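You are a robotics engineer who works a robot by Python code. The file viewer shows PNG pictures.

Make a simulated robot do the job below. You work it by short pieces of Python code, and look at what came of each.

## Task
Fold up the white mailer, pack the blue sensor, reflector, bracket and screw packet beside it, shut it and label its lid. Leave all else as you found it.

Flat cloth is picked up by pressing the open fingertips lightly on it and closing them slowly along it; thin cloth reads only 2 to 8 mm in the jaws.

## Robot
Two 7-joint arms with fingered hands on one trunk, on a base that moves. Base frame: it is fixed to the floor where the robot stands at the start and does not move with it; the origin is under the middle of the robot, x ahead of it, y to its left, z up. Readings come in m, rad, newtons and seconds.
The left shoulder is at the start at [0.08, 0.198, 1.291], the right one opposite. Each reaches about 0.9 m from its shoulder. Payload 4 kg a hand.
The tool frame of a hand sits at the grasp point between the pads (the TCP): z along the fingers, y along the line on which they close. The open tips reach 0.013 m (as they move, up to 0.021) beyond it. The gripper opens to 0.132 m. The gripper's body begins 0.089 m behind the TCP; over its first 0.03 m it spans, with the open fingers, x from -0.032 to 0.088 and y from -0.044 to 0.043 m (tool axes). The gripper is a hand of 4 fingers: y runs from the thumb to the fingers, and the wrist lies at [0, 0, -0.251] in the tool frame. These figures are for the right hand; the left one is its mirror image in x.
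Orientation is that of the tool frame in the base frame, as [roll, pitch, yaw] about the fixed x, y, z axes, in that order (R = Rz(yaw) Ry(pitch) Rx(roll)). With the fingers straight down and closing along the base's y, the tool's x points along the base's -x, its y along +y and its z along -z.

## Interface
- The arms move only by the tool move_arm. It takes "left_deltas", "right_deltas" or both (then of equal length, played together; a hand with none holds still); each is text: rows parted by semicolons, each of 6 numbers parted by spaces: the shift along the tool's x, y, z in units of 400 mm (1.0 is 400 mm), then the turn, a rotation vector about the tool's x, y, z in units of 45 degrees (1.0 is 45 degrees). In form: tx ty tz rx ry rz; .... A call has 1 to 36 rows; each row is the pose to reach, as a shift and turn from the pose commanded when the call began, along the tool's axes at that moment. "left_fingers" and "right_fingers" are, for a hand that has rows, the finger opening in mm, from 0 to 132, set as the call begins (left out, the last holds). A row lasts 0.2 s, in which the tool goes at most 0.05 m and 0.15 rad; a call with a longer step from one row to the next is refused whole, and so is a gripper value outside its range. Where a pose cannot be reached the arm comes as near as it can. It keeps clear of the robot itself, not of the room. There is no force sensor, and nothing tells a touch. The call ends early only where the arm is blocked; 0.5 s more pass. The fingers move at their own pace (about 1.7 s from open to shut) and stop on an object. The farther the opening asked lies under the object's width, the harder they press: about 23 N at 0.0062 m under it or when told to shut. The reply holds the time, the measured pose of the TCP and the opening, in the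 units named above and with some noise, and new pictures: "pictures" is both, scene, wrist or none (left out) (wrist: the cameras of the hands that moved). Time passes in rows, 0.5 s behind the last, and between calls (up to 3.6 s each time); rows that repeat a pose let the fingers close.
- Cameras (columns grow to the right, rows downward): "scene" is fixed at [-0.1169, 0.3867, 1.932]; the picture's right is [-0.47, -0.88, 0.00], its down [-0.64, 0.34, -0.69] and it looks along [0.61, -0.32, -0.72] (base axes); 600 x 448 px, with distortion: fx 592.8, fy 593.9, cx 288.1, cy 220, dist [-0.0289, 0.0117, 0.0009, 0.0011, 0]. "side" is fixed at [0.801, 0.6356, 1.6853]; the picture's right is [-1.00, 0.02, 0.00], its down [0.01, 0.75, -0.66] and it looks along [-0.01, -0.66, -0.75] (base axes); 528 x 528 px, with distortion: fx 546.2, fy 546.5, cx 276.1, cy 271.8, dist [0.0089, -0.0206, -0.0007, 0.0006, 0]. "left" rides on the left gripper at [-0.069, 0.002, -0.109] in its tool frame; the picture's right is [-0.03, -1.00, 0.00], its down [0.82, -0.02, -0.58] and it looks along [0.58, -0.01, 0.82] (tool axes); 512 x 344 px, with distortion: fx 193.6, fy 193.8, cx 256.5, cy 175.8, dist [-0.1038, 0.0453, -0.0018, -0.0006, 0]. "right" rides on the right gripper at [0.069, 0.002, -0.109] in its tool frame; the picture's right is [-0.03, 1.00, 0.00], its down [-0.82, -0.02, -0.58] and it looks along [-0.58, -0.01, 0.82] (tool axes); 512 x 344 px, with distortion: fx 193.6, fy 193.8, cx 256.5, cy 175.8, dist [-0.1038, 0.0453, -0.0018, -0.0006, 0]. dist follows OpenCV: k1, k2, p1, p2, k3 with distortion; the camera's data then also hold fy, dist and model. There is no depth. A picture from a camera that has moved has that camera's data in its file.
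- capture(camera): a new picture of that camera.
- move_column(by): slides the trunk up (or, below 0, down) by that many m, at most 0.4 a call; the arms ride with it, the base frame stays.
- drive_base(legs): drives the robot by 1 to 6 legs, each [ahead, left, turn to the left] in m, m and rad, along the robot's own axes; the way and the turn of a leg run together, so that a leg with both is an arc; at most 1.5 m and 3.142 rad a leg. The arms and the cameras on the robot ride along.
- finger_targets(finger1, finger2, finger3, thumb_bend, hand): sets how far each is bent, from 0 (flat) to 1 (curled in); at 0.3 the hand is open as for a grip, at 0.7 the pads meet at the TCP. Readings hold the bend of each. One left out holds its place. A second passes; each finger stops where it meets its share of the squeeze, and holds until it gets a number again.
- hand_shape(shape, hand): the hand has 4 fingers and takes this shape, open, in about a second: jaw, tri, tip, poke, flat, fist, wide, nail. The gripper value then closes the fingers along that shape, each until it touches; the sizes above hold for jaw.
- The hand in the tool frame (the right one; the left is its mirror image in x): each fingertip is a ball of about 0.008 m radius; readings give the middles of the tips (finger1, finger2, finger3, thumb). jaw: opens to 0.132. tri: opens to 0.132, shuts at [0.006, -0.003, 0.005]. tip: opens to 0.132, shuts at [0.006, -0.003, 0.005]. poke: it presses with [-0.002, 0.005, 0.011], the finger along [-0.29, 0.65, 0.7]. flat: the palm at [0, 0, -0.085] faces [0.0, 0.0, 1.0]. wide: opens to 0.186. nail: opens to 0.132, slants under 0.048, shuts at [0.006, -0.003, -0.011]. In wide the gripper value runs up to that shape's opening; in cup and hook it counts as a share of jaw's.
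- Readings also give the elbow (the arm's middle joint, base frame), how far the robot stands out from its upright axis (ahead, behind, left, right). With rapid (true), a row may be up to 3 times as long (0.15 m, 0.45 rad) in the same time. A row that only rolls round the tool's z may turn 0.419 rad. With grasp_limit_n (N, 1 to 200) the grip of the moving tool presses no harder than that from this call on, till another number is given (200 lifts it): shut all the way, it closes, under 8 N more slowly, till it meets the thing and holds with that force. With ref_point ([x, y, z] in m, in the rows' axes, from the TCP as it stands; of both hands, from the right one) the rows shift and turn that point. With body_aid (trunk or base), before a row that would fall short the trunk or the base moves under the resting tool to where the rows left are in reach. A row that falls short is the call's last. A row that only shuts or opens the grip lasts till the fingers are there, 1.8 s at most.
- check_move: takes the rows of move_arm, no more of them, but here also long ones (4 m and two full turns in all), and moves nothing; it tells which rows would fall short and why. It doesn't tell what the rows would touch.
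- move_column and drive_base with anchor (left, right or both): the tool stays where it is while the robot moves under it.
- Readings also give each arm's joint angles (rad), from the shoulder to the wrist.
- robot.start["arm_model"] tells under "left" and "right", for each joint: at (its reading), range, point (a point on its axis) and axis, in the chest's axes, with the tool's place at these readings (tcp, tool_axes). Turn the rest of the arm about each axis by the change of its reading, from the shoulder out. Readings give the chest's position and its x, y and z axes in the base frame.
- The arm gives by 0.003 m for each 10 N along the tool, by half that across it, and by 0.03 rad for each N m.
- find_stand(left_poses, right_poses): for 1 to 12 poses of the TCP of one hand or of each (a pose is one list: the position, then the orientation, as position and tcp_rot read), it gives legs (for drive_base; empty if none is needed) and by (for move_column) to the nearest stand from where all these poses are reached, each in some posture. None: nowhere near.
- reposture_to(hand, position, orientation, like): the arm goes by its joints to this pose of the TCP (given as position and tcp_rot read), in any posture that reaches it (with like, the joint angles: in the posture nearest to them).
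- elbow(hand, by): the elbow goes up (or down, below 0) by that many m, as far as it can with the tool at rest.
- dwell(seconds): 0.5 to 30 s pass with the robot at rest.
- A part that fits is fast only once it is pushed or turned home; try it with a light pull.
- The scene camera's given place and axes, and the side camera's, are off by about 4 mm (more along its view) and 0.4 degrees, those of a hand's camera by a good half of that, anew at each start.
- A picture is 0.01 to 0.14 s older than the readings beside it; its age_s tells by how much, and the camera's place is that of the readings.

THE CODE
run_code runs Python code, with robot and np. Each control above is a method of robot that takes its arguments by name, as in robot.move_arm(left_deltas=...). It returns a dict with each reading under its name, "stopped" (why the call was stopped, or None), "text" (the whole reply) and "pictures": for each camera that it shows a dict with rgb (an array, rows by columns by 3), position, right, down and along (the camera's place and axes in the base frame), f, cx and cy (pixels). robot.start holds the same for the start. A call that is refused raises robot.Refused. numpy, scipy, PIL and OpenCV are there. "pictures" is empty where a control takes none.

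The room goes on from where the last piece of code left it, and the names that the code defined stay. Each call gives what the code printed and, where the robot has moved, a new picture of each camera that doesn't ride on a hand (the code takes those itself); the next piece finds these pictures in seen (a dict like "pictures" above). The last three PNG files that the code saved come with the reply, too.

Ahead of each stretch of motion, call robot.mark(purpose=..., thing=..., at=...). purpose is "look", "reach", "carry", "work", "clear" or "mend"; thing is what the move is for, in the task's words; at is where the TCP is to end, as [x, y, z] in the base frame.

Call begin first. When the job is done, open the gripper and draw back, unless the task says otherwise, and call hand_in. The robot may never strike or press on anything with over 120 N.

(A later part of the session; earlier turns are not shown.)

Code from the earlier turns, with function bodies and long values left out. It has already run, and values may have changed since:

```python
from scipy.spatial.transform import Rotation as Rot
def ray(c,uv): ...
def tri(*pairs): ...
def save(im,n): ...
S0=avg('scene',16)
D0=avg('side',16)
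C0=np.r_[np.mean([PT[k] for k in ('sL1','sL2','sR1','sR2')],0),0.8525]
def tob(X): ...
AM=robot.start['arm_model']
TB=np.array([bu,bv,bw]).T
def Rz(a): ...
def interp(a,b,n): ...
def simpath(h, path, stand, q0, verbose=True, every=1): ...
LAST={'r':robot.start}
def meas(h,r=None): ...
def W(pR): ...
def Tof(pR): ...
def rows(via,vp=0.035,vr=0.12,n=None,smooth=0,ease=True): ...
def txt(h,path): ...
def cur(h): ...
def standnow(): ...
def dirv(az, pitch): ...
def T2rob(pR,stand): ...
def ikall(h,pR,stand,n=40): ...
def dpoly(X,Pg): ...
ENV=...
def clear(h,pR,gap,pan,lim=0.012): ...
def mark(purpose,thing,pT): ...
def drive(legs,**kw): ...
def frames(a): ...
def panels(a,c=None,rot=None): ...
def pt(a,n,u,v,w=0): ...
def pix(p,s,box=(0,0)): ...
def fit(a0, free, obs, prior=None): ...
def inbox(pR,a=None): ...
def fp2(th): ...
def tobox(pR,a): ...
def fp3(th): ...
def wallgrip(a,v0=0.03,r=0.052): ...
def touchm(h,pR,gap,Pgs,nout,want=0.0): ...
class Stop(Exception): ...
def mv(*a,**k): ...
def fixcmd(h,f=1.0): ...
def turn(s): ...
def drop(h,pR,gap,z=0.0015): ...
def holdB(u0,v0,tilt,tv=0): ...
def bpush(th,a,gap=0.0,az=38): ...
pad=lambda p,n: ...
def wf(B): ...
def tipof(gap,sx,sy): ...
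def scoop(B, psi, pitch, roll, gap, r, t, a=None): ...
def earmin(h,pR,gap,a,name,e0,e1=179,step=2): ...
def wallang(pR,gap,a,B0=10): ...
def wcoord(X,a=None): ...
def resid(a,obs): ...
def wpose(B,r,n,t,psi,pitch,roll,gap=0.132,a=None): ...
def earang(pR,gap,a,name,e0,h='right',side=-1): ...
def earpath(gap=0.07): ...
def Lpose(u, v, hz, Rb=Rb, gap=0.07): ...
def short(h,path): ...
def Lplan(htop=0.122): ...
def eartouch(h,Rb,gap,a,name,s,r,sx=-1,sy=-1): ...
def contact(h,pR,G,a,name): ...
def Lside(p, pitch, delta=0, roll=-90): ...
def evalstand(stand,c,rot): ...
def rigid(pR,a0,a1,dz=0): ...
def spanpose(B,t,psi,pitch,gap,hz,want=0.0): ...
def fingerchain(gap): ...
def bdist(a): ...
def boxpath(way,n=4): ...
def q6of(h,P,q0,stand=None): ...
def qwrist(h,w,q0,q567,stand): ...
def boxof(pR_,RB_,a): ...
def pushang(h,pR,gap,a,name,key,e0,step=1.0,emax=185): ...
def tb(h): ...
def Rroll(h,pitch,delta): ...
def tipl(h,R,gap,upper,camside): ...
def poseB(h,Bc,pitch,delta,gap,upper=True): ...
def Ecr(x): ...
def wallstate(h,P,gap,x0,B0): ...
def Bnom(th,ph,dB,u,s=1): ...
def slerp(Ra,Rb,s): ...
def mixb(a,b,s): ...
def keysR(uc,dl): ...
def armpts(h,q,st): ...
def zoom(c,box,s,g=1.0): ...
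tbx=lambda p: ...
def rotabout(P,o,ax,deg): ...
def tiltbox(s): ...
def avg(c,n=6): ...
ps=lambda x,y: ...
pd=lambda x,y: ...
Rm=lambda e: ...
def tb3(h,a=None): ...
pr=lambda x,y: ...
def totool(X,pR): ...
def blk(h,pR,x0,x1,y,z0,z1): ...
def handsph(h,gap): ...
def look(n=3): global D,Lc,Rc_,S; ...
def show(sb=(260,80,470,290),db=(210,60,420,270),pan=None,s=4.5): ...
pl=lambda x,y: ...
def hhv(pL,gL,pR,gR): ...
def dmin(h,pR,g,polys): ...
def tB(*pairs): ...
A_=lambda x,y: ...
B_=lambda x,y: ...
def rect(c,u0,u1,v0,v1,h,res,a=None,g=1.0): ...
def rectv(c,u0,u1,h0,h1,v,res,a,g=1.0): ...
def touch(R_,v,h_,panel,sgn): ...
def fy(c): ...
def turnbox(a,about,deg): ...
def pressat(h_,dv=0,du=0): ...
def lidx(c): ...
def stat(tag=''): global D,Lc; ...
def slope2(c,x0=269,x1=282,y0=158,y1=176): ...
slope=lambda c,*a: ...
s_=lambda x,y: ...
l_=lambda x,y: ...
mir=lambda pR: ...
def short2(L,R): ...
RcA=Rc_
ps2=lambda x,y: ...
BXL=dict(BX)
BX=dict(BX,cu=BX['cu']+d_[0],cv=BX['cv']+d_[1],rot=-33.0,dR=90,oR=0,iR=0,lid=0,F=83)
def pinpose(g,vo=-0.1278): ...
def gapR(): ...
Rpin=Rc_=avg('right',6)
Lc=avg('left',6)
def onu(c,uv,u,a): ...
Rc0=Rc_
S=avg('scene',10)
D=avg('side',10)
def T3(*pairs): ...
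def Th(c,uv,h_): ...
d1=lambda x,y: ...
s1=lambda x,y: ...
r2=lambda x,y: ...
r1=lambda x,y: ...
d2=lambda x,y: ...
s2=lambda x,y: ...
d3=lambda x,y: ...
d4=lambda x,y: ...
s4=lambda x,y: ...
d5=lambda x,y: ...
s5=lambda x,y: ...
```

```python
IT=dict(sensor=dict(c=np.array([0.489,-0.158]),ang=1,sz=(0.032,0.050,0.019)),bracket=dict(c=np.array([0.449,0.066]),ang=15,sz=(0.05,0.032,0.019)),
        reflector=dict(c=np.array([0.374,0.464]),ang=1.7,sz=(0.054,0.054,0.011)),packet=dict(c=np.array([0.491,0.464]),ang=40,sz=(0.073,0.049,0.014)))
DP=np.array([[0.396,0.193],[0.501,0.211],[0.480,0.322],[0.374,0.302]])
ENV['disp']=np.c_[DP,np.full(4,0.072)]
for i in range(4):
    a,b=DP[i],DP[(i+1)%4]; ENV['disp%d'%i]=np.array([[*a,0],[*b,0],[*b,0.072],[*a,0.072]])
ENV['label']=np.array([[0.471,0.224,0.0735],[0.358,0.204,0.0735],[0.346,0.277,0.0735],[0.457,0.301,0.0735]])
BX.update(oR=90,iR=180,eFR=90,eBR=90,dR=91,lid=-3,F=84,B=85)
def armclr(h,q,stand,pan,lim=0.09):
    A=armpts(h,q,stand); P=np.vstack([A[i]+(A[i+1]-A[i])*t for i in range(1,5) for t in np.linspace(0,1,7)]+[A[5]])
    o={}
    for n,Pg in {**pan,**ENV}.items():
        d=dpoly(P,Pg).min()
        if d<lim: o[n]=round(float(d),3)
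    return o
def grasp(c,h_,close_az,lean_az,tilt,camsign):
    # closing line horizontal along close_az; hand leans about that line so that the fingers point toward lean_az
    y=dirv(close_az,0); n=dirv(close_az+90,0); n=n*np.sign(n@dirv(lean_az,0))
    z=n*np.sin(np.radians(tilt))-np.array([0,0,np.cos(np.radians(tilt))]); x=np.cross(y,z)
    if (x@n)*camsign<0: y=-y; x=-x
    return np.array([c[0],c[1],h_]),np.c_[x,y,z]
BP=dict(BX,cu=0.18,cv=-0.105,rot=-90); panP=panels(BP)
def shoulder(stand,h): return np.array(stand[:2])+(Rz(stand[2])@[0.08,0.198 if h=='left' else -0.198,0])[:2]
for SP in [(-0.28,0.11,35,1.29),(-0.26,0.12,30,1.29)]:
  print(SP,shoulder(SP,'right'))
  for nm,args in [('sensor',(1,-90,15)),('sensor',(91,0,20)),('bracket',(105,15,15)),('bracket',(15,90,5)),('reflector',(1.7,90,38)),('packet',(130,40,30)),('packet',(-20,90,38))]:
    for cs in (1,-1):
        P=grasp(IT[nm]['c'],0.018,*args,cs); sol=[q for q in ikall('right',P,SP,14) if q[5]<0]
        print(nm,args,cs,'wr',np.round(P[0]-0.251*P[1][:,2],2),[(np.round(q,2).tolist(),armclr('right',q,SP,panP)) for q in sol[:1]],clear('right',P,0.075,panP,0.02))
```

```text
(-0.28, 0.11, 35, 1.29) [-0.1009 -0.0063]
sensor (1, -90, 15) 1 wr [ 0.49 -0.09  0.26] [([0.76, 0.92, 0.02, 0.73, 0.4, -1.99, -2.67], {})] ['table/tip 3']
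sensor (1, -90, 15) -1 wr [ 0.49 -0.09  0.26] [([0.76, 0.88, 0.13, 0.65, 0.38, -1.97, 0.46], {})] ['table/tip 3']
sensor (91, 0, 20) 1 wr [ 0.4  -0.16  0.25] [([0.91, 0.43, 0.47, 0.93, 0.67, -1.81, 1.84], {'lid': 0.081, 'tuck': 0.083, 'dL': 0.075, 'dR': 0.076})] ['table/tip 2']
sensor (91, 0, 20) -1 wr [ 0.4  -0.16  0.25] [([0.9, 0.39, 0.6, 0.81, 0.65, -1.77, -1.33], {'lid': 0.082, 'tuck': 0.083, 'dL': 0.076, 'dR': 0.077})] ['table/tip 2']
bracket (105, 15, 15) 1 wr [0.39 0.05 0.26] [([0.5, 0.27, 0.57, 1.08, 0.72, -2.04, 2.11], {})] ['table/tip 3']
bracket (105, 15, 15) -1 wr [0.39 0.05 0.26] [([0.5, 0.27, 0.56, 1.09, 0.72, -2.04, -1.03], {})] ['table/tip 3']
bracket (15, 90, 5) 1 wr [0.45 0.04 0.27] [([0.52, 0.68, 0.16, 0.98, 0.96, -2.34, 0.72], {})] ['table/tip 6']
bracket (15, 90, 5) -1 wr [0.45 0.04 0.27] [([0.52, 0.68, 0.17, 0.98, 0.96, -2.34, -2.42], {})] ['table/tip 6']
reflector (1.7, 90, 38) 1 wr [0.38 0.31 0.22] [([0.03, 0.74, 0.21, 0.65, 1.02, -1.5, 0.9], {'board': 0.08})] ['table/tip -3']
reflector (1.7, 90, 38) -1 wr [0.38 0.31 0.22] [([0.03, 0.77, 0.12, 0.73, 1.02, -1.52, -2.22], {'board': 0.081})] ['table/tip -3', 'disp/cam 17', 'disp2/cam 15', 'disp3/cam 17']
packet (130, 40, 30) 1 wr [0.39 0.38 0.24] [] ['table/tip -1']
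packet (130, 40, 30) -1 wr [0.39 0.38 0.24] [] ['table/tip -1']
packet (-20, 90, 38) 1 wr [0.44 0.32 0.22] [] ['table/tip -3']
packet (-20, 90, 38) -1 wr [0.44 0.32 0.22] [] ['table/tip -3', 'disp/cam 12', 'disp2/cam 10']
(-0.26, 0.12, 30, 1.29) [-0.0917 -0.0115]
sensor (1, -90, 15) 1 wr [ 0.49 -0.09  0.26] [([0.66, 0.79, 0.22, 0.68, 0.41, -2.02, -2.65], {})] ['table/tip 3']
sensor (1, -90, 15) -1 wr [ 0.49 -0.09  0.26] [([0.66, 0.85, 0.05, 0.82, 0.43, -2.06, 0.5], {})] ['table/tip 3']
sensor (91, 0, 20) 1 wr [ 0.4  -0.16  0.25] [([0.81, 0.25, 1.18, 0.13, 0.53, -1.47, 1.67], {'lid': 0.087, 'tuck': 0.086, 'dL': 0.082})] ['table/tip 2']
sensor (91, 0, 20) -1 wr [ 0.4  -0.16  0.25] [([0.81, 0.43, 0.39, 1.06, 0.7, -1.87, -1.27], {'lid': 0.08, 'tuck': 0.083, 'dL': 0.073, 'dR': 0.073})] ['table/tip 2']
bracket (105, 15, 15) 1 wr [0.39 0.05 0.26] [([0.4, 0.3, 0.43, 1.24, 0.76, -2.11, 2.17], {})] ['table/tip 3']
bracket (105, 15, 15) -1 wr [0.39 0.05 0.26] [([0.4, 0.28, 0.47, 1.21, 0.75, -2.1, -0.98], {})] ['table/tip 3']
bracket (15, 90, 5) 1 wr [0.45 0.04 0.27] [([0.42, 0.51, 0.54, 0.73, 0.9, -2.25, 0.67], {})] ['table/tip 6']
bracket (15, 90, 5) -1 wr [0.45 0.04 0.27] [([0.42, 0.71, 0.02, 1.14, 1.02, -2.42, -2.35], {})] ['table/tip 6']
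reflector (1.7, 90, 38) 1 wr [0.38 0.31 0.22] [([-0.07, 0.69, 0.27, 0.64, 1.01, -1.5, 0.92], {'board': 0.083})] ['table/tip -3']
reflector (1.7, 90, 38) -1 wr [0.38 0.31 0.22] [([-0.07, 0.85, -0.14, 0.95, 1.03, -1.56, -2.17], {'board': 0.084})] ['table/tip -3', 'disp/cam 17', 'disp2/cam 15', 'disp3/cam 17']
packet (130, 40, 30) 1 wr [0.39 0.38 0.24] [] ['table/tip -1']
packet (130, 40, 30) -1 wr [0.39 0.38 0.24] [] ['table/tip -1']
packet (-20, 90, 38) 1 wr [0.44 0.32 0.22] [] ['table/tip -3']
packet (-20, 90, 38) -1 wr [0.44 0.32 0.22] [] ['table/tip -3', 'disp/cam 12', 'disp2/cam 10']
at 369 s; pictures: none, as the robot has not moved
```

```python
st=standnow(); qL=np.array(LAST['r']['left_joint angles']); qR=np.array(LAST['r']['right_joint angles'])
def rob2Tp(pR,stand): Rb=Rz(stand[2]); return Rb@pR[0]+[stand[0],stand[1],stand[3]-C0[2]],Rb@pR[1]
def ride(pR,s0,s1): return rob2Tp(T2rob(pR,s0),s1)
SP=(-0.255,0.10,33,1.27)
S1_=(st[0]+0.22*np.cos(np.radians(st[2])),st[1]+0.22*np.sin(np.radians(st[2])),st[2],st[3]); print(np.round(S1_,3),shoulder(SP,'right'))
l0=cur('left'); shL=shoulder(st,'left'); az=st[2]+48
Rpark=Rz(az-(BXL['rot']))@l0[1]; Rpark=Rot.from_rotvec(dirv(az+90,0)*np.radians(-32)).as_matrix()@Rpark
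print('park z',np.round(Rpark[:,2],2),'cam',np.round(-Rpark[:,0],2))
Lpark=(np.r_[shL+0.40*dirv(az,0)[:2],0.135],Rpark)
viaL=[l0,(l0[0]+[0,0,0.105],l0[1]),(l0[0]+[-0.05,0.06,0.135],slerp(l0[1],Rpark,0.2)),Lpark]
pL=rows(viaL,smooth=4,vp=0.04,vr=0.13); pan=panels(dict(BXL,oR=90,iR=180,lid=-3))
q=qL
for i,x in enumerate(pL):
    q,e=simpath('left',[x],st,q,False); print(i,np.round(x[0],3),'e%.3f'%e,np.round(q,2),clear('left',x,0.1,pan),armclr('left',q,st,pan))
qLp=q
for s in [S1_]+[tuple(np.array(S1_)+(np.array(SP)-S1_)*f) for f in (0.25,0.5,0.75,1)]:
    x=ride(Lpark,st,s); print(np.round(s,2),np.round(x[0],2),clear('left',x,0.1,{},0.08),armclr('left',qLp,s,{},0.15))
PR0=inbox((np.array([-0.0247,-0.1125,0.0363]),Rroll('right',90,14)))
PR1=ride(PR0,st,S1_); BP=dict(BX,cu=0.20,cv=-0.105,rot=-90); PR2=inbox(tobox(PR0,BX),BP)
print(np.round(PR1[0],3),np.round(PR2[0],3))
q,e=simpath('right',rows([PR1,PR2],vr=0.1),S1_,qR,every=3)
panP=panels(BP)
for nm,args in [('sensor',(1,-90,12)),('reflector',(1.7,90,38)),('bracket',(105,15,12)),('packet',(150,60,43))]:
    for cs in (1,-1):
        P=grasp(IT[nm]['c'],0.02,*args,cs); sol=[q for q in ikall('right',P,SP,14) if q[5]<0]
        print(nm,cs,[(np.round(q,2).tolist(),armclr('right',q,SP,panP)) for q in sol[:1]],clear('right',P,0.075,panP,0.02))
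for c in [(0.15,-0.115),(0.25,-0.115)]:
    for a_ in [(90,0,0,1),(90,0,0,-1),(0,90,0,1),(0,90,0,-1)]:
        P=grasp(c,0.02,*a_); sol=[q for q in ikall('right',P,SP,14) if q[5]<0]
        print(c,a_,[(np.round(q,2).tolist(),armclr('right',q,SP,panP,0.08),round(np.linalg.norm(armpts('right',q,SP)[2:5,:2]-SP[:2],axis=1).min(),3)) for q in sol[:1]],clear('right',P,0.06,panP,0.01))
```

```text
[ -0.403   0.021 -20.327   1.272] [-0.0801 -0.0225]
park z [ 0.47  0.25 -0.85] cam [-0.75 -0.39 -0.53]
0 [-0.004  0.119  0.023] e0.000 [ 0.07  0.06  1.14  0.65  0.87 -2.35 -0.98] ['base/tip 9'] {}
1 [-0.004  0.119  0.061] e0.000 [ 0.07  0.08  1.22  0.63  0.97 -2.49 -0.87] [] {}
2 [-0.005  0.119  0.099] e0.000 [ 0.07  0.1   1.33  0.55  1.06 -2.6  -0.79] [] {}
3 [-0.023  0.142  0.121] e0.000 [ 0.1  -0.07  1.49  0.63  1.12 -2.68 -0.67] [] {}
4 [-0.046  0.17   0.134] e0.000 [ 0.14 -0.26  1.6   0.8   1.18 -2.77 -0.55] [] {}
5 [-0.059  0.203  0.139] e0.000 [ 0.2  -0.4   1.6   0.99  1.18 -2.79 -0.5 ] [] {}
6 [-0.067  0.237  0.138] e0.000 [ 0.28 -0.49  1.56  1.17  1.13 -2.74 -0.52] [] {}
7 [-0.074  0.272  0.138] e0.000 [ 0.36 -0.55  1.49  1.33  1.07 -2.68 -0.54] [] {}
8 [-0.082  0.306  0.137] e0.000 [ 0.45 -0.58  1.41  1.48  1.02 -2.62 -0.57] [] {}
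9 [-0.089  0.341  0.137] e0.000 [ 0.54 -0.58  1.32  1.61  0.97 -2.56 -0.61] [] {}
10 [-0.097  0.376  0.136] e0.000 [ 0.64 -0.57  1.23  1.71  0.93 -2.48 -0.65] [] {}
11 [-0.105  0.41   0.135] e0.000 [ 0.74 -0.55  1.14  1.8   0.89 -2.4  -0.68] [] {}
12 [-0.109  0.431  0.135] e0.000 [ 0.8  -0.53  1.09  1.84  0.87 -2.35 -0.7 ] [] {}
13 [-0.111  0.441  0.135] e0.000 [ 0.83 -0.52  1.06  1.86  0.86 -2.33 -0.71] [] {}
[ -0.4    0.02 -20.33   1.27] [0.09 0.36 0.14] ['board/tip 19'] {}
[-0.37  0.04 -7.    1.27] [0.04 0.49 0.13] ['board/tip 40'] {}
[-0.33  0.06  6.34  1.27] [-0.04  0.59  0.13] [] {}
[-0.29  0.08 19.67  1.27] [-0.13  0.66  0.13] [] {}
[-0.26  0.1  33.    1.27] [-0.23  0.7   0.13] [] {}
[ 0.078 -0.126  0.036] [ 0.088 -0.08   0.036]
0 [ 0.078 -0.124  0.036] e0.0000 [-0.59 -0.    0.87  1.18  0.73 -2.41  0.13] elb [-0.25 -0.16  0.17] wr [ 0.03 -0.09  0.28]
3 [ 0.081 -0.111  0.036] e0.0000 [-0.64  0.04  0.94  1.01  0.69 -2.42  0.46] elb [-0.24 -0.14  0.19] wr [ 0.04 -0.06  0.28]
6 [ 0.084 -0.098  0.036] e0.0000 [-0.67  0.11  0.99  0.83  0.68 -2.44  0.79] elb [-0.22 -0.13  0.21] wr [ 0.06 -0.04  0.28]
9 [ 0.087 -0.084  0.036] e0.0000 [-0.69  0.21  0.99  0.65  0.7  -2.46  1.12] elb [-0.2  -0.12  0.23] wr [ 0.08 -0.02  0.28]
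11 [ 0.088 -0.08   0.036] e0.0000 [-0.69  0.24  0.98  0.61  0.72 -2.47  1.22] elb [-0.2  -0.12  0.23] wr [ 0.09 -0.02  0.28]
sensor 1 [([0.72, 0.75, 0.2, 0.86, 0.58, -2.22, -2.56], {})] ['table/tip 6']
sensor -1 [([0.72, 0.65, 0.48, 0.61, 0.52, -2.12, 0.53], {})] ['table/tip 6']
reflector 1 [([-0.05, 0.59, 0.56, 0.45, 1.0, -1.48, 0.94], {'board': 0.086})] ['table/tip -1']
reflector -1 [([-0.05, 0.63, 0.37, 0.66, 1.01, -1.55, -2.14], {'board': 0.088})] ['table/tip -1', 'disp/cam 16', 'disp2/cam 15', 'disp3/cam 17']
bracket 1 [([0.42, 0.12, 0.98, 0.79, 0.72, -2.06, 2.16], {})] ['table/tip 6']
bracket -1 [([0.42, 0.43, 0.22, 1.41, 0.9, -2.35, -0.79], {'F': 0.08, 'eFR': 0.088, 'oR': 0.089, 'iR': 0.088})] ['table/tip 6']
packet 1 [([-0.03, 0.91, 0.0, 0.65, 0.66, -1.05, 1.28], {})] ['table/tip -1']
packet -1 [([-0.03, 0.87, 0.13, 0.54, 0.66, -1.02, -1.89], {})] ['table/tip -1']
(0.15, -0.115) (90, 0, 0, 1) [([0.96, -0.88, 1.23, 1.69, 1.22, -2.78, 2.41], {'dR': 0.057}, np.float64(0.091))] ['base/tip 6', 'table/tip 9']
(0.15, -0.115) (90, 0, 0, -1) [([0.96, -1.03, 1.42, 1.56, 1.03, -2.56, -0.92], {'dR': 0.061}, np.float64(0.079))] ['base/tip 6', 'dR/cam 6', 'table/tip 9']
(0.15, -0.115) (0, 90, 0, 1) [([0.96, -0.96, 1.33, 1.63, 1.11, -2.66, 0.74], {'dR': 0.059}, np.float64(0.085))] ['base/tip 6', 'eFR/fing 7', 'eBR/fing 6', 'oR/fing 9', 'iR/fing 2', 'table/tip 9']
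(0.15, -0.115) (0, 90, 0, -1) [([0.96, -0.95, 1.32, 1.63, 1.13, -2.67, -2.4], {'dR': 0.058}, np.float64(0.085))] ['base/tip 6', 'lid/cam -11', 'eFR/fing 7', 'eBR/fing 6', 'oR/fing 9', 'iR/fing 2', 'table/tip 9']
(0.25, -0.115) (90, 0, 0, 1) [([0.85, -0.56, 1.32, 1.24, 1.11, -2.65, 2.4], {'dR': 0.063}, np.float64(0.131))] ['base/tip 6', 'table/tip 9']
(0.25, -0.115) (90, 0, 0, -1) [([0.85, -0.59, 1.37, 1.19, 1.06, -2.6, -0.78], {'dR': 0.064}, np.float64(0.127))] ['base/tip 6', 'table/tip 9']
(0.25, -0.115) (0, 90, 0, 1) [([0.85, -0.57, 1.34, 1.22, 1.09, -2.63, 0.82], {'dR': 0.063}, np.float64(0.129))] ['base/tip 6', 'eFL/fing 7', 'eBL/fing 6', 'oL/fing 9', 'iL/fing 2', 'table/tip 9']
(0.25, -0.115) (0, 90, 0, -1) [([0.85, -0.49, 1.2, 1.34, 1.23, -2.79, -2.19], {'dR': 0.061}, np.float64(0.139))] ['base/tip 6', 'lid/cam -11', 'eFL/fing 7', 'eBL/fing 6', 'oL/fing 9', 'iL/fing 2', 'table/tip 9']
at 369 s; pictures: none, as the robot has not moved
```

```python
def test_at(h,P,stand,via=None):
    s0=standnow(); x=ride(P,stand,s0); c=cur(h)
    up=(c[0]+[0,0,0.12],c[1]); path=rows([c,up,(x[0]+[0,0,0.1],x[1]),x],vp=0.045,vr=0.14,ease=False)
    if len(path)>36: path=[path[int(i)] for i in np.linspace(0,len(path)-1,36)]
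    t=robot.check_move(**{h+'_deltas':txt(h,[W(y) for y in path])})['text']; return len(path),t.split('\n')[0][:230]
for SP in [(-0.255,0.10,33,1.27),(-0.236,0.126,25,1.27),(-0.236,0.126,25,1.36)]:
    for cu_ in (0.20,0.24,0.28):
        P=grasp((cu_,-0.115),0.025,0,-90,12,-1)
        sol=[q for q in ikall('right',P,SP,10) if q[5]<0]
        print(SP,cu_,test_at('right',P,SP),[round(np.linalg.norm(armpts('right',q,SP)[2:5,:2]-SP[:2],axis=1).min(),3) for q in sol[:1]])
save(np.hstack([zoom(D,(400,150,528,450),3,1.2),zoom(D0,(400,150,528,450),3,1.2),zoom(S0,(300,148,600,448),3,1.1)]),'a.png')
```

```text
(-0.255, 0.1, 33, 1.27) 0.2 (19, 'right hand would fall short: row 6, 7, 8, 9, 10, 11, 12, 13, 14, 15, 16, 17, 18, 19 (row 6: joint 3, 6 at its end (1 is at the shoulder); short by 0.007 m and 0.017 rad; another posture of the arm reaches the last pose; with body_') [np.float64(0.126)]
(-0.255, 0.1, 33, 1.27) 0.24 (19, 'right hand would fall short: row 7, 8, 9, 10, 11, 12, 13, 14, 15, 16, 17, 18, 19 (row 7: joint 3, 6 at its end (1 is at the shoulder); short by 0.032 m and 0.122 rad; another posture of the arm reaches the last pose; with body_aid') []
(-0.255, 0.1, 33, 1.27) 0.28 (19, 'right hand would fall short: row 7, 8, 9, 10, 11, 12, 13, 14, 15, 16, 17, 18, 19 (row 7: joint 3, 6 at its end (1 is at the shoulder); short by 0.018 m and 0.07 rad; another posture of the arm reaches the last pose; with body_aid ') [np.float64(0.161)]
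(-0.236, 0.126, 25, 1.27) 0.2 (18, 'right hand would fall short: row 7, 8, 9, 10, 11, 12, 13, 14, 15, 16, 17, 18 (row 7: joint 3, 6 at its end (1 is at the shoulder); short by 0.036 m and 0.14 rad; another posture of the arm reaches the last pose; with body_aid the ') [np.float64(0.138)]
(-0.236, 0.126, 25, 1.27) 0.24 (18, 'right hand would fall short: row 7, 8, 9, 10, 11, 12, 13, 14, 15, 16, 17, 18 (row 7: joint 3, 6 at its end (1 is at the shoulder); short by 0.024 m and 0.087 rad; another posture of the arm reaches the last pose; with body_aid the') [np.float64(0.146)]
(-0.236, 0.126, 25, 1.27) 0.28 (18, 'right hand would fall short: row 8, 9, 10, 11, 12, 13, 14, 15, 16, 17, 18 (row 8: joint 3, 6 at its end (1 is at the shoulder); short by 0.037 m and 0.14 rad; another posture of the arm reaches the last pose; with body_aid the rob') [np.float64(0.163)]
(-0.236, 0.126, 25, 1.36) 0.2 (18, "right hand would fall short: row 12, 13, 14, 15, 16, 17, 18 (row 12: the arm would meet the robot's body; short by 0.003 m and 0.017 rad; another posture of the arm reaches the last pose; with body_aid the robot looks for a place ") [np.float64(0.164)]
(-0.236, 0.126, 25, 1.36) 0.24 (18, "right hand would fall short: row 12, 13, 14, 15, 16, 17, 18 (row 12: the arm would meet the robot's body; short by 0.01 m and 0.035 rad; another posture of the arm reaches the last pose; with body_aid the robot looks for a place f") [np.float64(0.22)]
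(-0.236, 0.126, 25, 1.36) 0.28 (18, 'every row is in reach') [np.float64(0.164)]
at 369 s; pictures: scene, side, a.png
```

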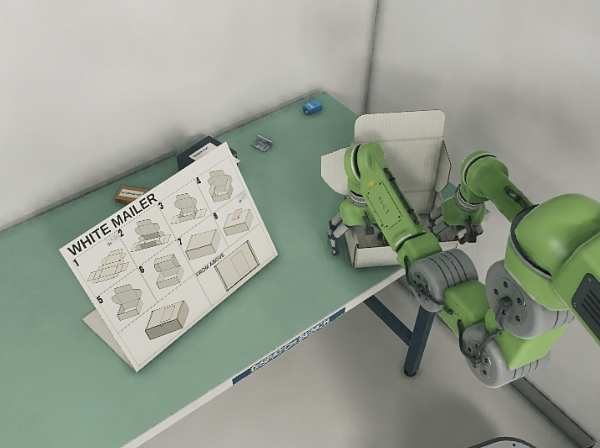

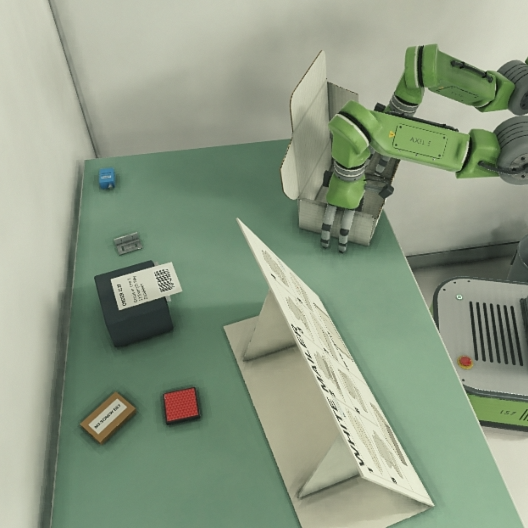

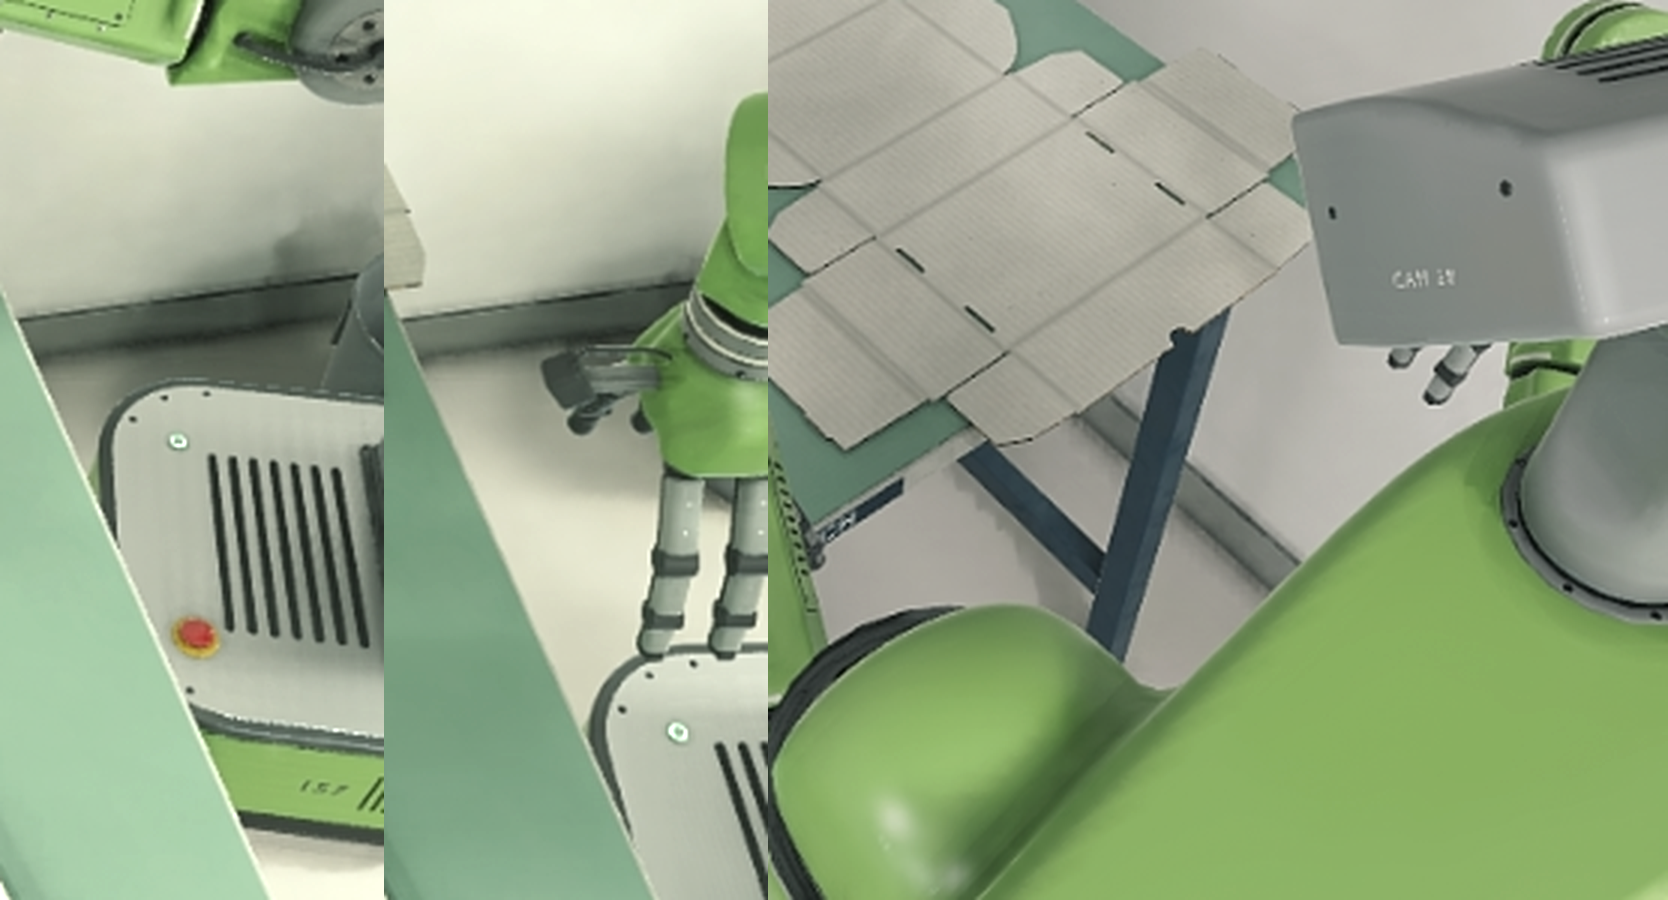

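```python
x_,y_,th_=LAST['r']['robot x, y, heading']
def torob(c,uv,z):
    o,d=ray(c,uv); X=o+d*(z-o[2])/d[2]; return np.round(Rz(-np.degrees(th_))@(X-[x_,y_,0]),3)
g=lambda x,y:pix((x,y),3,(400,150))
for z in (0.2,0.25,0.3,0.35):
    print(z,[torob(D,g(*p),z)[:2].tolist() for p in [(212,455),(230,630),(337,470),(365,645),(100,470),(125,400),(175,378),(380,392),(205,728),(380,755),(362,450),(378,560)]])
print(robot.start['stands out'],robot.start['chest position'])
save(zoom(RcA,(0,0,130,200),6,1.1),'a.png')
keys_=[k for k,v in globals().items() if isinstance(v,dict) and 'rgb' in v]; print(keys_)
```

```text
0.2 [[0.089, -0.156], [0.09, 0.08], [-0.049, -0.155], [-0.048, 0.078], [0.217, -0.115], [0.184, -0.225], [0.124, -0.268], [-0.115, -0.282], [0.125, 0.201], [-0.045, 0.206], [-0.081, -0.189], [-0.077, -0.035]]
0.25 [[0.106, -0.114], [0.106, 0.114], [-0.028, -0.113], [-0.027, 0.112], [0.229, -0.074], [0.197, -0.18], [0.139, -0.223], [-0.091, -0.236], [0.14, 0.231], [-0.024, 0.236], [-0.059, -0.146], [-0.055, 0.003]]
0.3 [[0.122, -0.072], [0.123, 0.148], [-0.007, -0.071], [-0.006, 0.146], [0.241, -0.034], [0.211, -0.136], [0.154, -0.177], [-0.068, -0.19], [0.155, 0.261], [-0.003, 0.266], [-0.037, -0.103], [-0.033, 0.041]]
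0.35 [[0.139, -0.03], [0.139, 0.182], [0.014, -0.029], [0.015, 0.18], [0.253, 0.007], [0.224, -0.092], [0.169, -0.131], [-0.045, -0.143], [0.171, 0.291], [0.018, 0.295], [-0.015, -0.06], [-0.011, 0.079]]
[0.538, 0.275, 0.277, 0.567] [0.0022, -0.0011, 1.2894]
['S0', 'D0', 'cr', 'S1', 'D1', 'R1', 'Lc', 'Rc1', 'Sx', 'cD', 'cS', 'Lb', 'Dn', 'cd', 'cl', 'cr0', 'L1', 'La', 'Ra', 'R2', 'Lc_', 'S', 'D', 'Rc_', 'Lc0', 'Rc0', 'Lc_before', 'Rc_before', 'Rc_pre', 'Lc_pre', 'Rc_p2', 'Lc_p2', 'D_pre', 'S_pre', 'Rc_p', 'Lpre', 'Lpin', 'RcA', 'Rpin']
at 369 s; pictures: a.png
```

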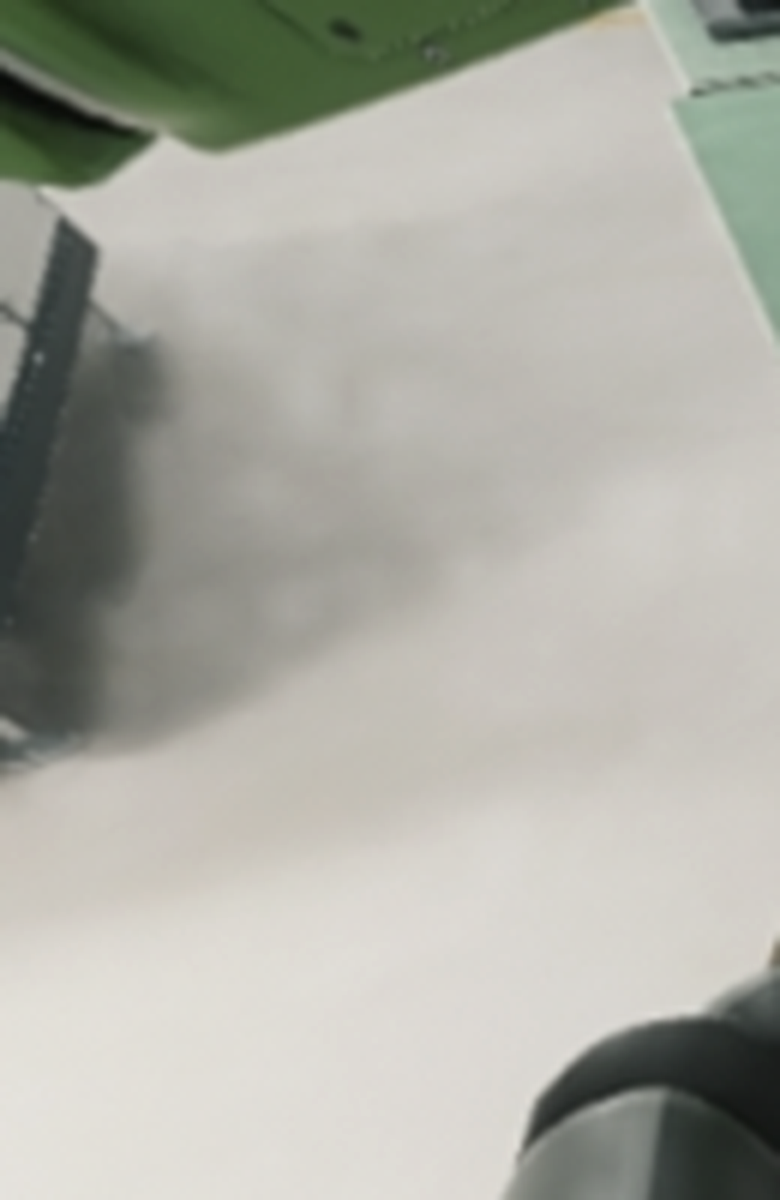

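```python
for SP in [(-0.15,0.19,0,1.35),(-0.17,0.18,5,1.35)]:
    print(SP,shoulder(SP,'right'))
    for cu_ in (0.20,0.23,0.27,0.32):
        P=grasp((cu_,-0.115),0.025,0,-90,12,-1)
        print(cu_,test_at('right',P,SP))
    BP=dict(BX,cu=0.27,cv=-0.105,rot=-90); panP=panels(BP)
    for nm,args in [('sensor',(1,-90,18,-1)),('reflector',(1.7,90,38,1)),('bracket',(105,15,5,-1)),('packet',(150,60,43,1)),('packet',(150,60,43,-1))]:
        P=grasp(IT[nm]['c'],0.02,*args); sol=[q for q in ikall('right',P,SP,14) if q[5]<0]
        print(nm,[(np.round(q,2).tolist(),armclr('right',q,SP,panP)) for q in sol[:1]],clear('right',P,0.06,panP,0.025))
```

```text
(-0.15, 0.19, 0, 1.35) [-0.07  -0.008]
0.2 (15, "right hand would fall short: row 12, 13, 14, 15 (row 12: the arm would meet the robot's body; short by 0.005 m and 0.017 rad; another posture of the arm reaches the last pose; with body_aid the robot looks for a place from which t")
0.23 (15, "right hand would fall short: row 13 (row 13: the arm would meet the robot's body; short by 0.031 m and 0.087 rad; another posture of the arm reaches the last pose; with body_aid the robot looks for a place from which the rows are ")
0.27 (15, 'every row is in reach')
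0.32 (15, 'every row is in reach')
sensor [([0.13, 0.64, 0.34, 0.57, 0.26, -1.83, 0.44], {})] ['table/tip 4']
reflector [([-0.61, 0.67, 0.11, 0.73, 0.99, -1.39, 0.84], {'board': 0.082})] ['table/tip -1']
bracket [([-0.13, 0.31, 0.5, 0.95, 0.71, -2.06, -1.0], {})] ['table/tip 8']
packet [([-0.59, 1.03, -0.17, 0.4, 0.72, -0.73, 0.98], {'board': 0.083})] ['table/tip -1']
packet [([-0.59, 1.06, -0.22, 0.42, 0.72, -0.74, -2.16], {'board': 0.083})] ['table/tip -1', 'disp/cam 25', 'disp2/cam 20']
(-0.17, 0.18, 5, 1.35) [-0.073  -0.0103]
0.2 (15, "right hand would fall short: row 12, 13, 14, 15 (row 12: the arm would meet the robot's body; short by 0.023 m and 0.087 rad; another posture of the arm reaches the last pose; with body_aid the robot looks for a place from which t")
0.23 (15, "right hand would fall short: row 12 (row 12: the arm would meet the robot's body; short by 0.019 m and 0.07 rad; another posture of the arm reaches the last pose; with body_aid the robot looks for a place from which the rows are i")
0.27 (15, 'every row is in reach')
0.32 (15, 'every row is in reach')
sensor [([0.21, 0.68, 0.26, 0.63, 0.27, -1.84, 0.45], {})] ['table/tip 4']
reflector [([-0.53, 0.62, 0.36, 0.44, 0.98, -1.3, 0.75], {'board': 0.08})] ['table/tip -1']
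bracket [([-0.05, 0.26, 0.67, 0.77, 0.66, -1.98, -1.04], {})] ['table/tip 8']
packet [] ['table/tip -1']
packet [] ['table/tip -1', 'disp/cam 25', 'disp2/cam 20']
at 369 s; pictures: scene, side
```

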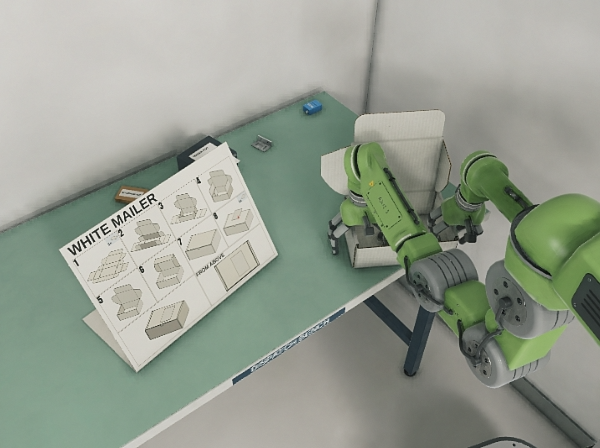

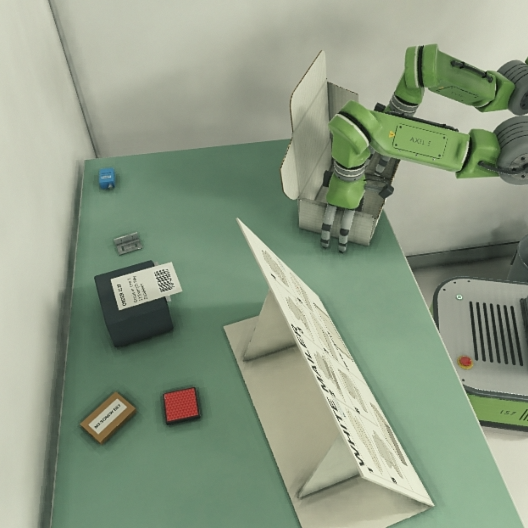

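```python
st=standnow(); qL=np.array(LAST['r']['left_joint angles'])
l0=cur('left'); shL=np.r_[shoulder(st,'left'),0]; az0=np.degrees(np.arctan2(*(l0[0]-shL)[1::-1])); az1=st[2]+85
def swingL(f,dz,tilt):
    P=rotabout((l0[0]+[0,0,dz],l0[1]),shL,np.array([0,0,1.]),(az1-az0)*f); a=az0+(az1-az0)*f
    return P[0]+dirv(a,0)*0.0012*tilt,Rot.from_rotvec(dirv(a+90,0)*np.radians(-tilt)).as_matrix()@P[1]
viaL=[l0,swingL(0,0.108,3),swingL(0.12,0.135,10),swingL(0.4,0.14,20),swingL(0.7,0.14,26),swingL(1,0.14,28)]
pL=rows(viaL,smooth=4,vp=0.045,vr=0.14); pan=panels(dict(BXL,oR=90,iR=180,lid=-3)); q=qL
for i,x in enumerate(pL):
    q,e=simpath('left',[x],st,q,False); c=clear('left',x,0.1,pan); a=armclr('left',q,st,pan)
    if c or a or i%4==0 or i==len(pL)-1: print(i,np.round(x[0],3),'e%.3f'%e,np.round(q,2),c,a)
Lpark=pL[-1]; qLp=q
v_=Rz(st[2])@[0.24,0.07,0]; S1_=(st[0]+v_[0],st[1]+v_[1],st[2],st[3]); SP=(-0.15,0.19,0,1.34)
for f in (0,0.33,0.66,1):
    s=tuple(np.array(S1_)+(np.array(SP)-S1_)*f); x=ride(Lpark,st,s); print(np.round(s,2),np.round(x[0],2),clear('left',x,0.1,{},0.1),armclr('left',qLp,s,{},0.17))
PR0=inbox((np.array([-0.0247,-0.1135,0.0363]),Rroll('right',90,14)))
pR=interp(cur('right'),PR0,4); pR+=[pR[-1]]*(len(pL)-4)
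t=short2(pL,pR); print(t[:150])
if 'fall short' not in t:
    mark('reach','right side wall of the white mailer',PR0[0])
    r=mv(L=pL,R=pR,rf=0,grasp_limit_n=10); print(tb3('right')); look(3); show(sb=(310,90,520,300))
```

```text
0 [-0.003  0.118  0.026] e0.000 [ 0.07  0.05  1.15  0.66  0.87 -2.35 -0.98] ['base/tip 12'] {}
4 [0.024 0.207 0.139] e0.000 [ 0.25  0.    1.35  0.79  1.04 -2.57 -0.81] [] {}
8 [0.02  0.385 0.144] e0.000 [ 0.61 -0.05  1.21  1.09  0.95 -2.46 -0.9 ] [] {}
12 [-0.054  0.546  0.144] e0.000 [ 0.96 -0.08  1.11  1.28  0.89 -2.39 -0.95] [] {}
16 [-0.179  0.669  0.144] e0.000 [ 1.31 -0.1   1.05  1.37  0.87 -2.35 -0.97] [] {}
19 [-0.245  0.721  0.144] e0.000 [ 1.48 -0.05  1.    1.37  0.85 -2.32 -0.99] [] {}
[ -0.36   0.08 -20.33   1.27] [0.   0.7  0.14] ['board/tip 36'] {}
[ -0.29   0.12 -13.62   1.29] [-0.    0.78  0.17] ['board/tip 62'] {}
[-0.22  0.15 -6.91  1.32] [-0.01  0.84  0.19] [] {}
[-0.15  0.19  0.    1.34] [-0.03  0.9   0.21] [] {}
every row is in reach
left fingertips at the last pose, as now bent (base frame): [[0.337, 0.304, 0.976], [0.354, 0.331, 0.992], [0.253, 0.387, 1.007]
TEXT ["left joints allow a turn about the tool's z of: [2.094, -4.189]", "right joints allow a turn about the tool's z of: [3.142, -3.316]"]
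rows 20 clock 373.9
left T [-0.245   0.7226  0.1417] err mm [ 0.2  1.4 -2.3] deg [-0.1  0.2  0.1] open 0.0993 q [1.48, -0.269, 1.442, 0.986, 0.695, -2.059, -1.159]
right T [-0.1283 -0.0526  0.0364] err mm [ 0.6 -1.9  0.1] deg [-0.  -0.  -0.1] open 0.0037 q [-0.576, -0.014, 0.855, 1.223, 0.733, -2.41, 0.077]
[[-0.039  -0.1038  0.0274]
 [-0.0047 -0.1039  0.0354]
 [-0.0043 -0.1242  0.0358]
 [-0.0403 -0.1233  0.0268]]
at 374 s; pictures: scene, side, a.png, b.png
```

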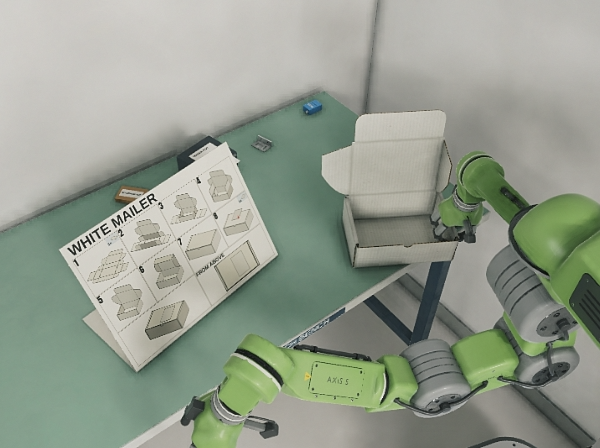

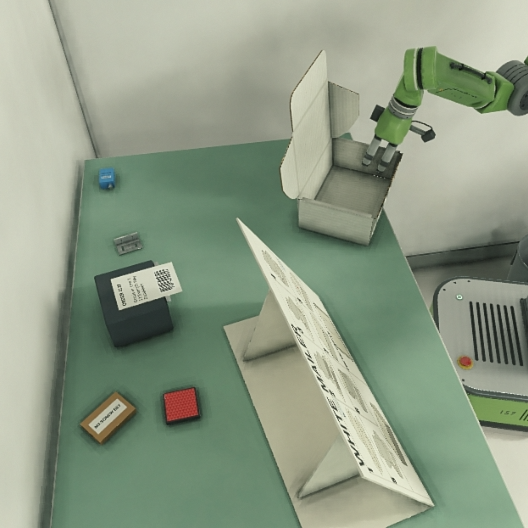

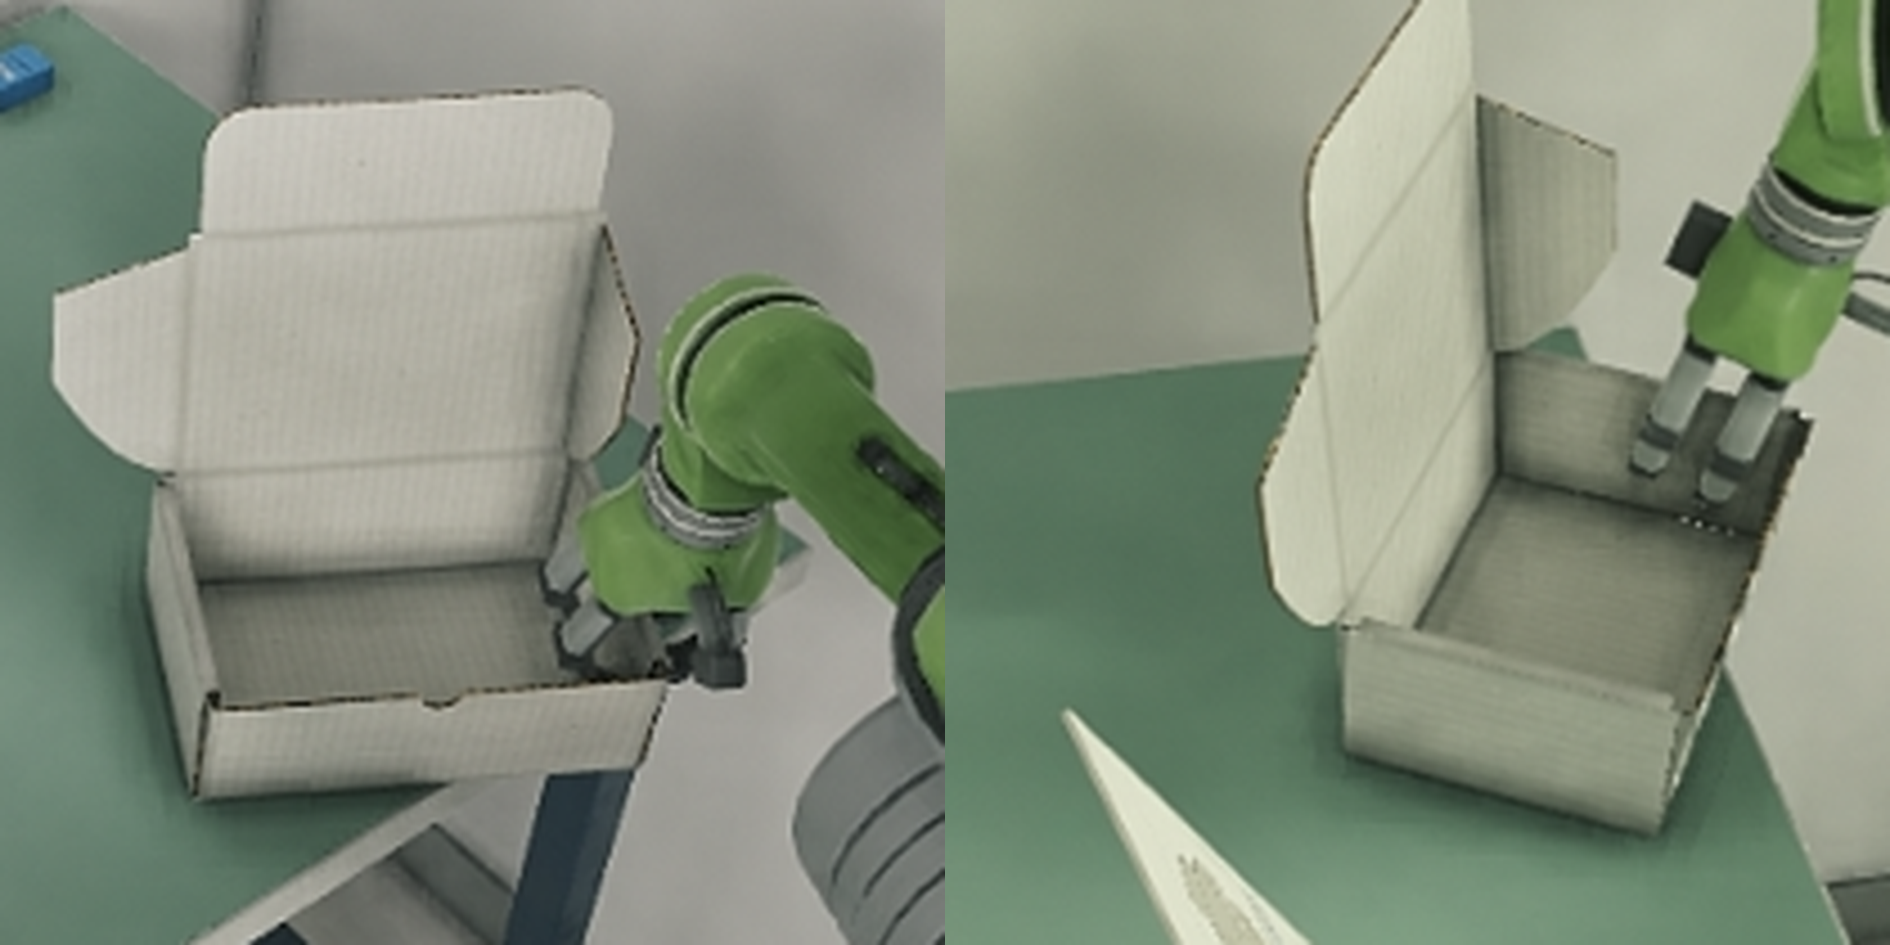

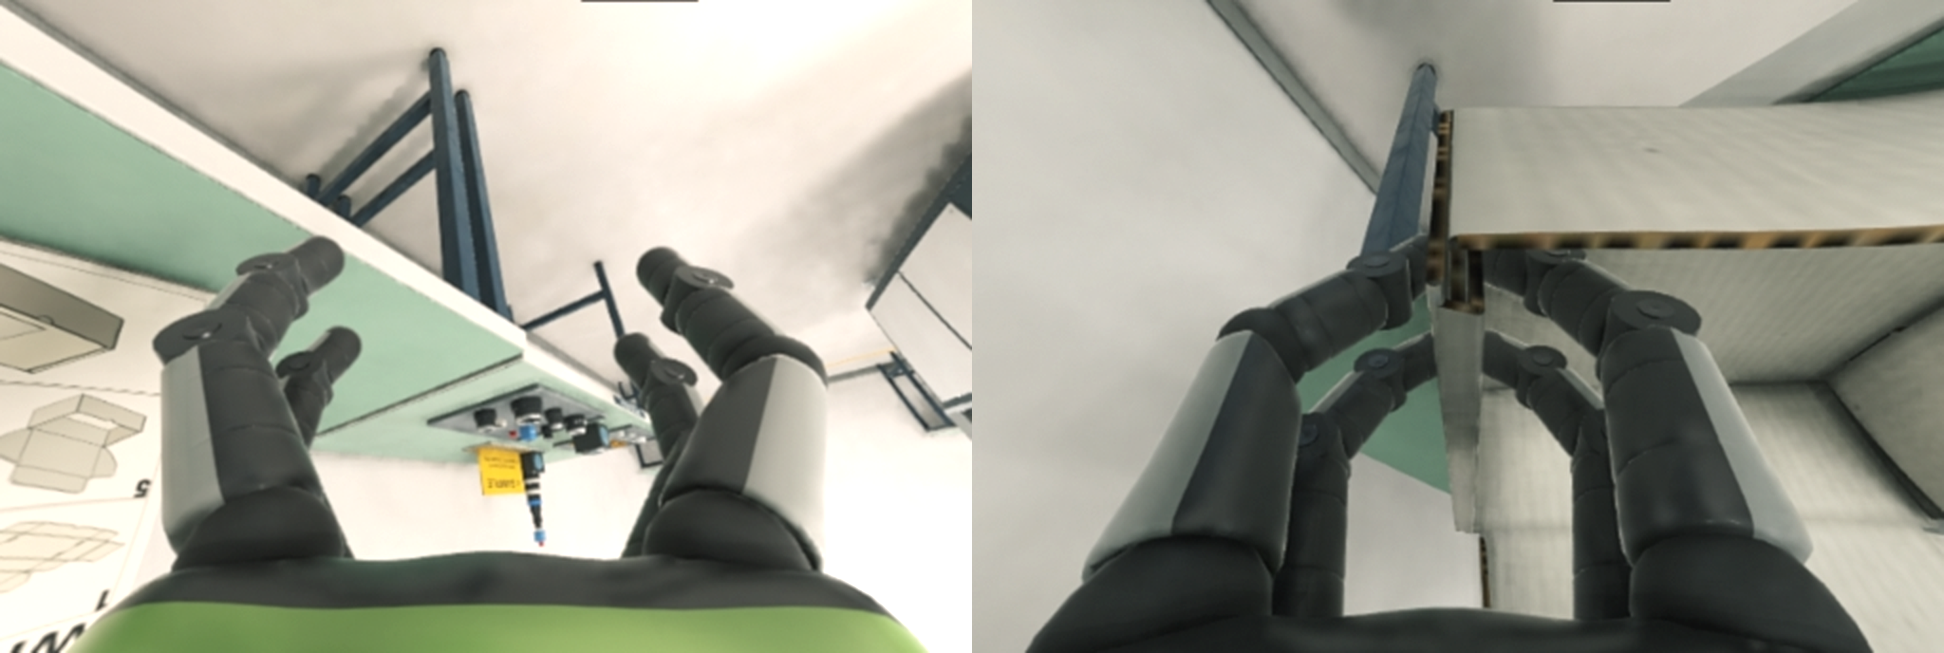

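```python
HOLD=tobox(Tof(meas('right')),BX); HOLDC=tobox(cur('right'),BX)
BP=dict(BX,cu=0.285,cv=-0.105,rot=-90)
mark('carry','white mailer',inbox(HOLDC,BP)[0])
s_old=standnow(); c_old=cur('right')
r=drive([[0.24,0.055,0.0]]); st=standnow()
print('expected',np.round(ride(c_old,s_old,st)[0],4),tb3('right'))
look(3); save(np.hstack([zoom(Lc,(0,0,512,344),1.9,1.0),zoom(Rc_,(0,0,512,344),1.9,1.2)]),'b.png')
```

```text
None 376.3 [ -0.364   0.069 -20.441   1.273] [0.539, 0.275, 0.763, 0.289]
left T [0.001 0.692 0.141] err mm [0. 0. 0.] deg [0. 0. 0.] open 0.0993 q [1.478, -0.267, 1.44, 0.986, 0.695, -2.058, -1.157]
right T [ 0.1148 -0.0843  0.0354] err mm [0. 0. 0.] deg [0. 0. 0.] open 0.0037 q [-0.576, -0.014, 0.857, 1.223, 0.733, -2.412, 0.079]
expected [ 0.1153 -0.0813  0.0375] [[ 0.1822  0.0021  0.0263]
 [ 0.2165  0.0019  0.0345]
 [ 0.2168 -0.0184  0.0349]
 [ 0.1808 -0.0174  0.0258]]
at 376 s; pictures: scene, side, b.png
```

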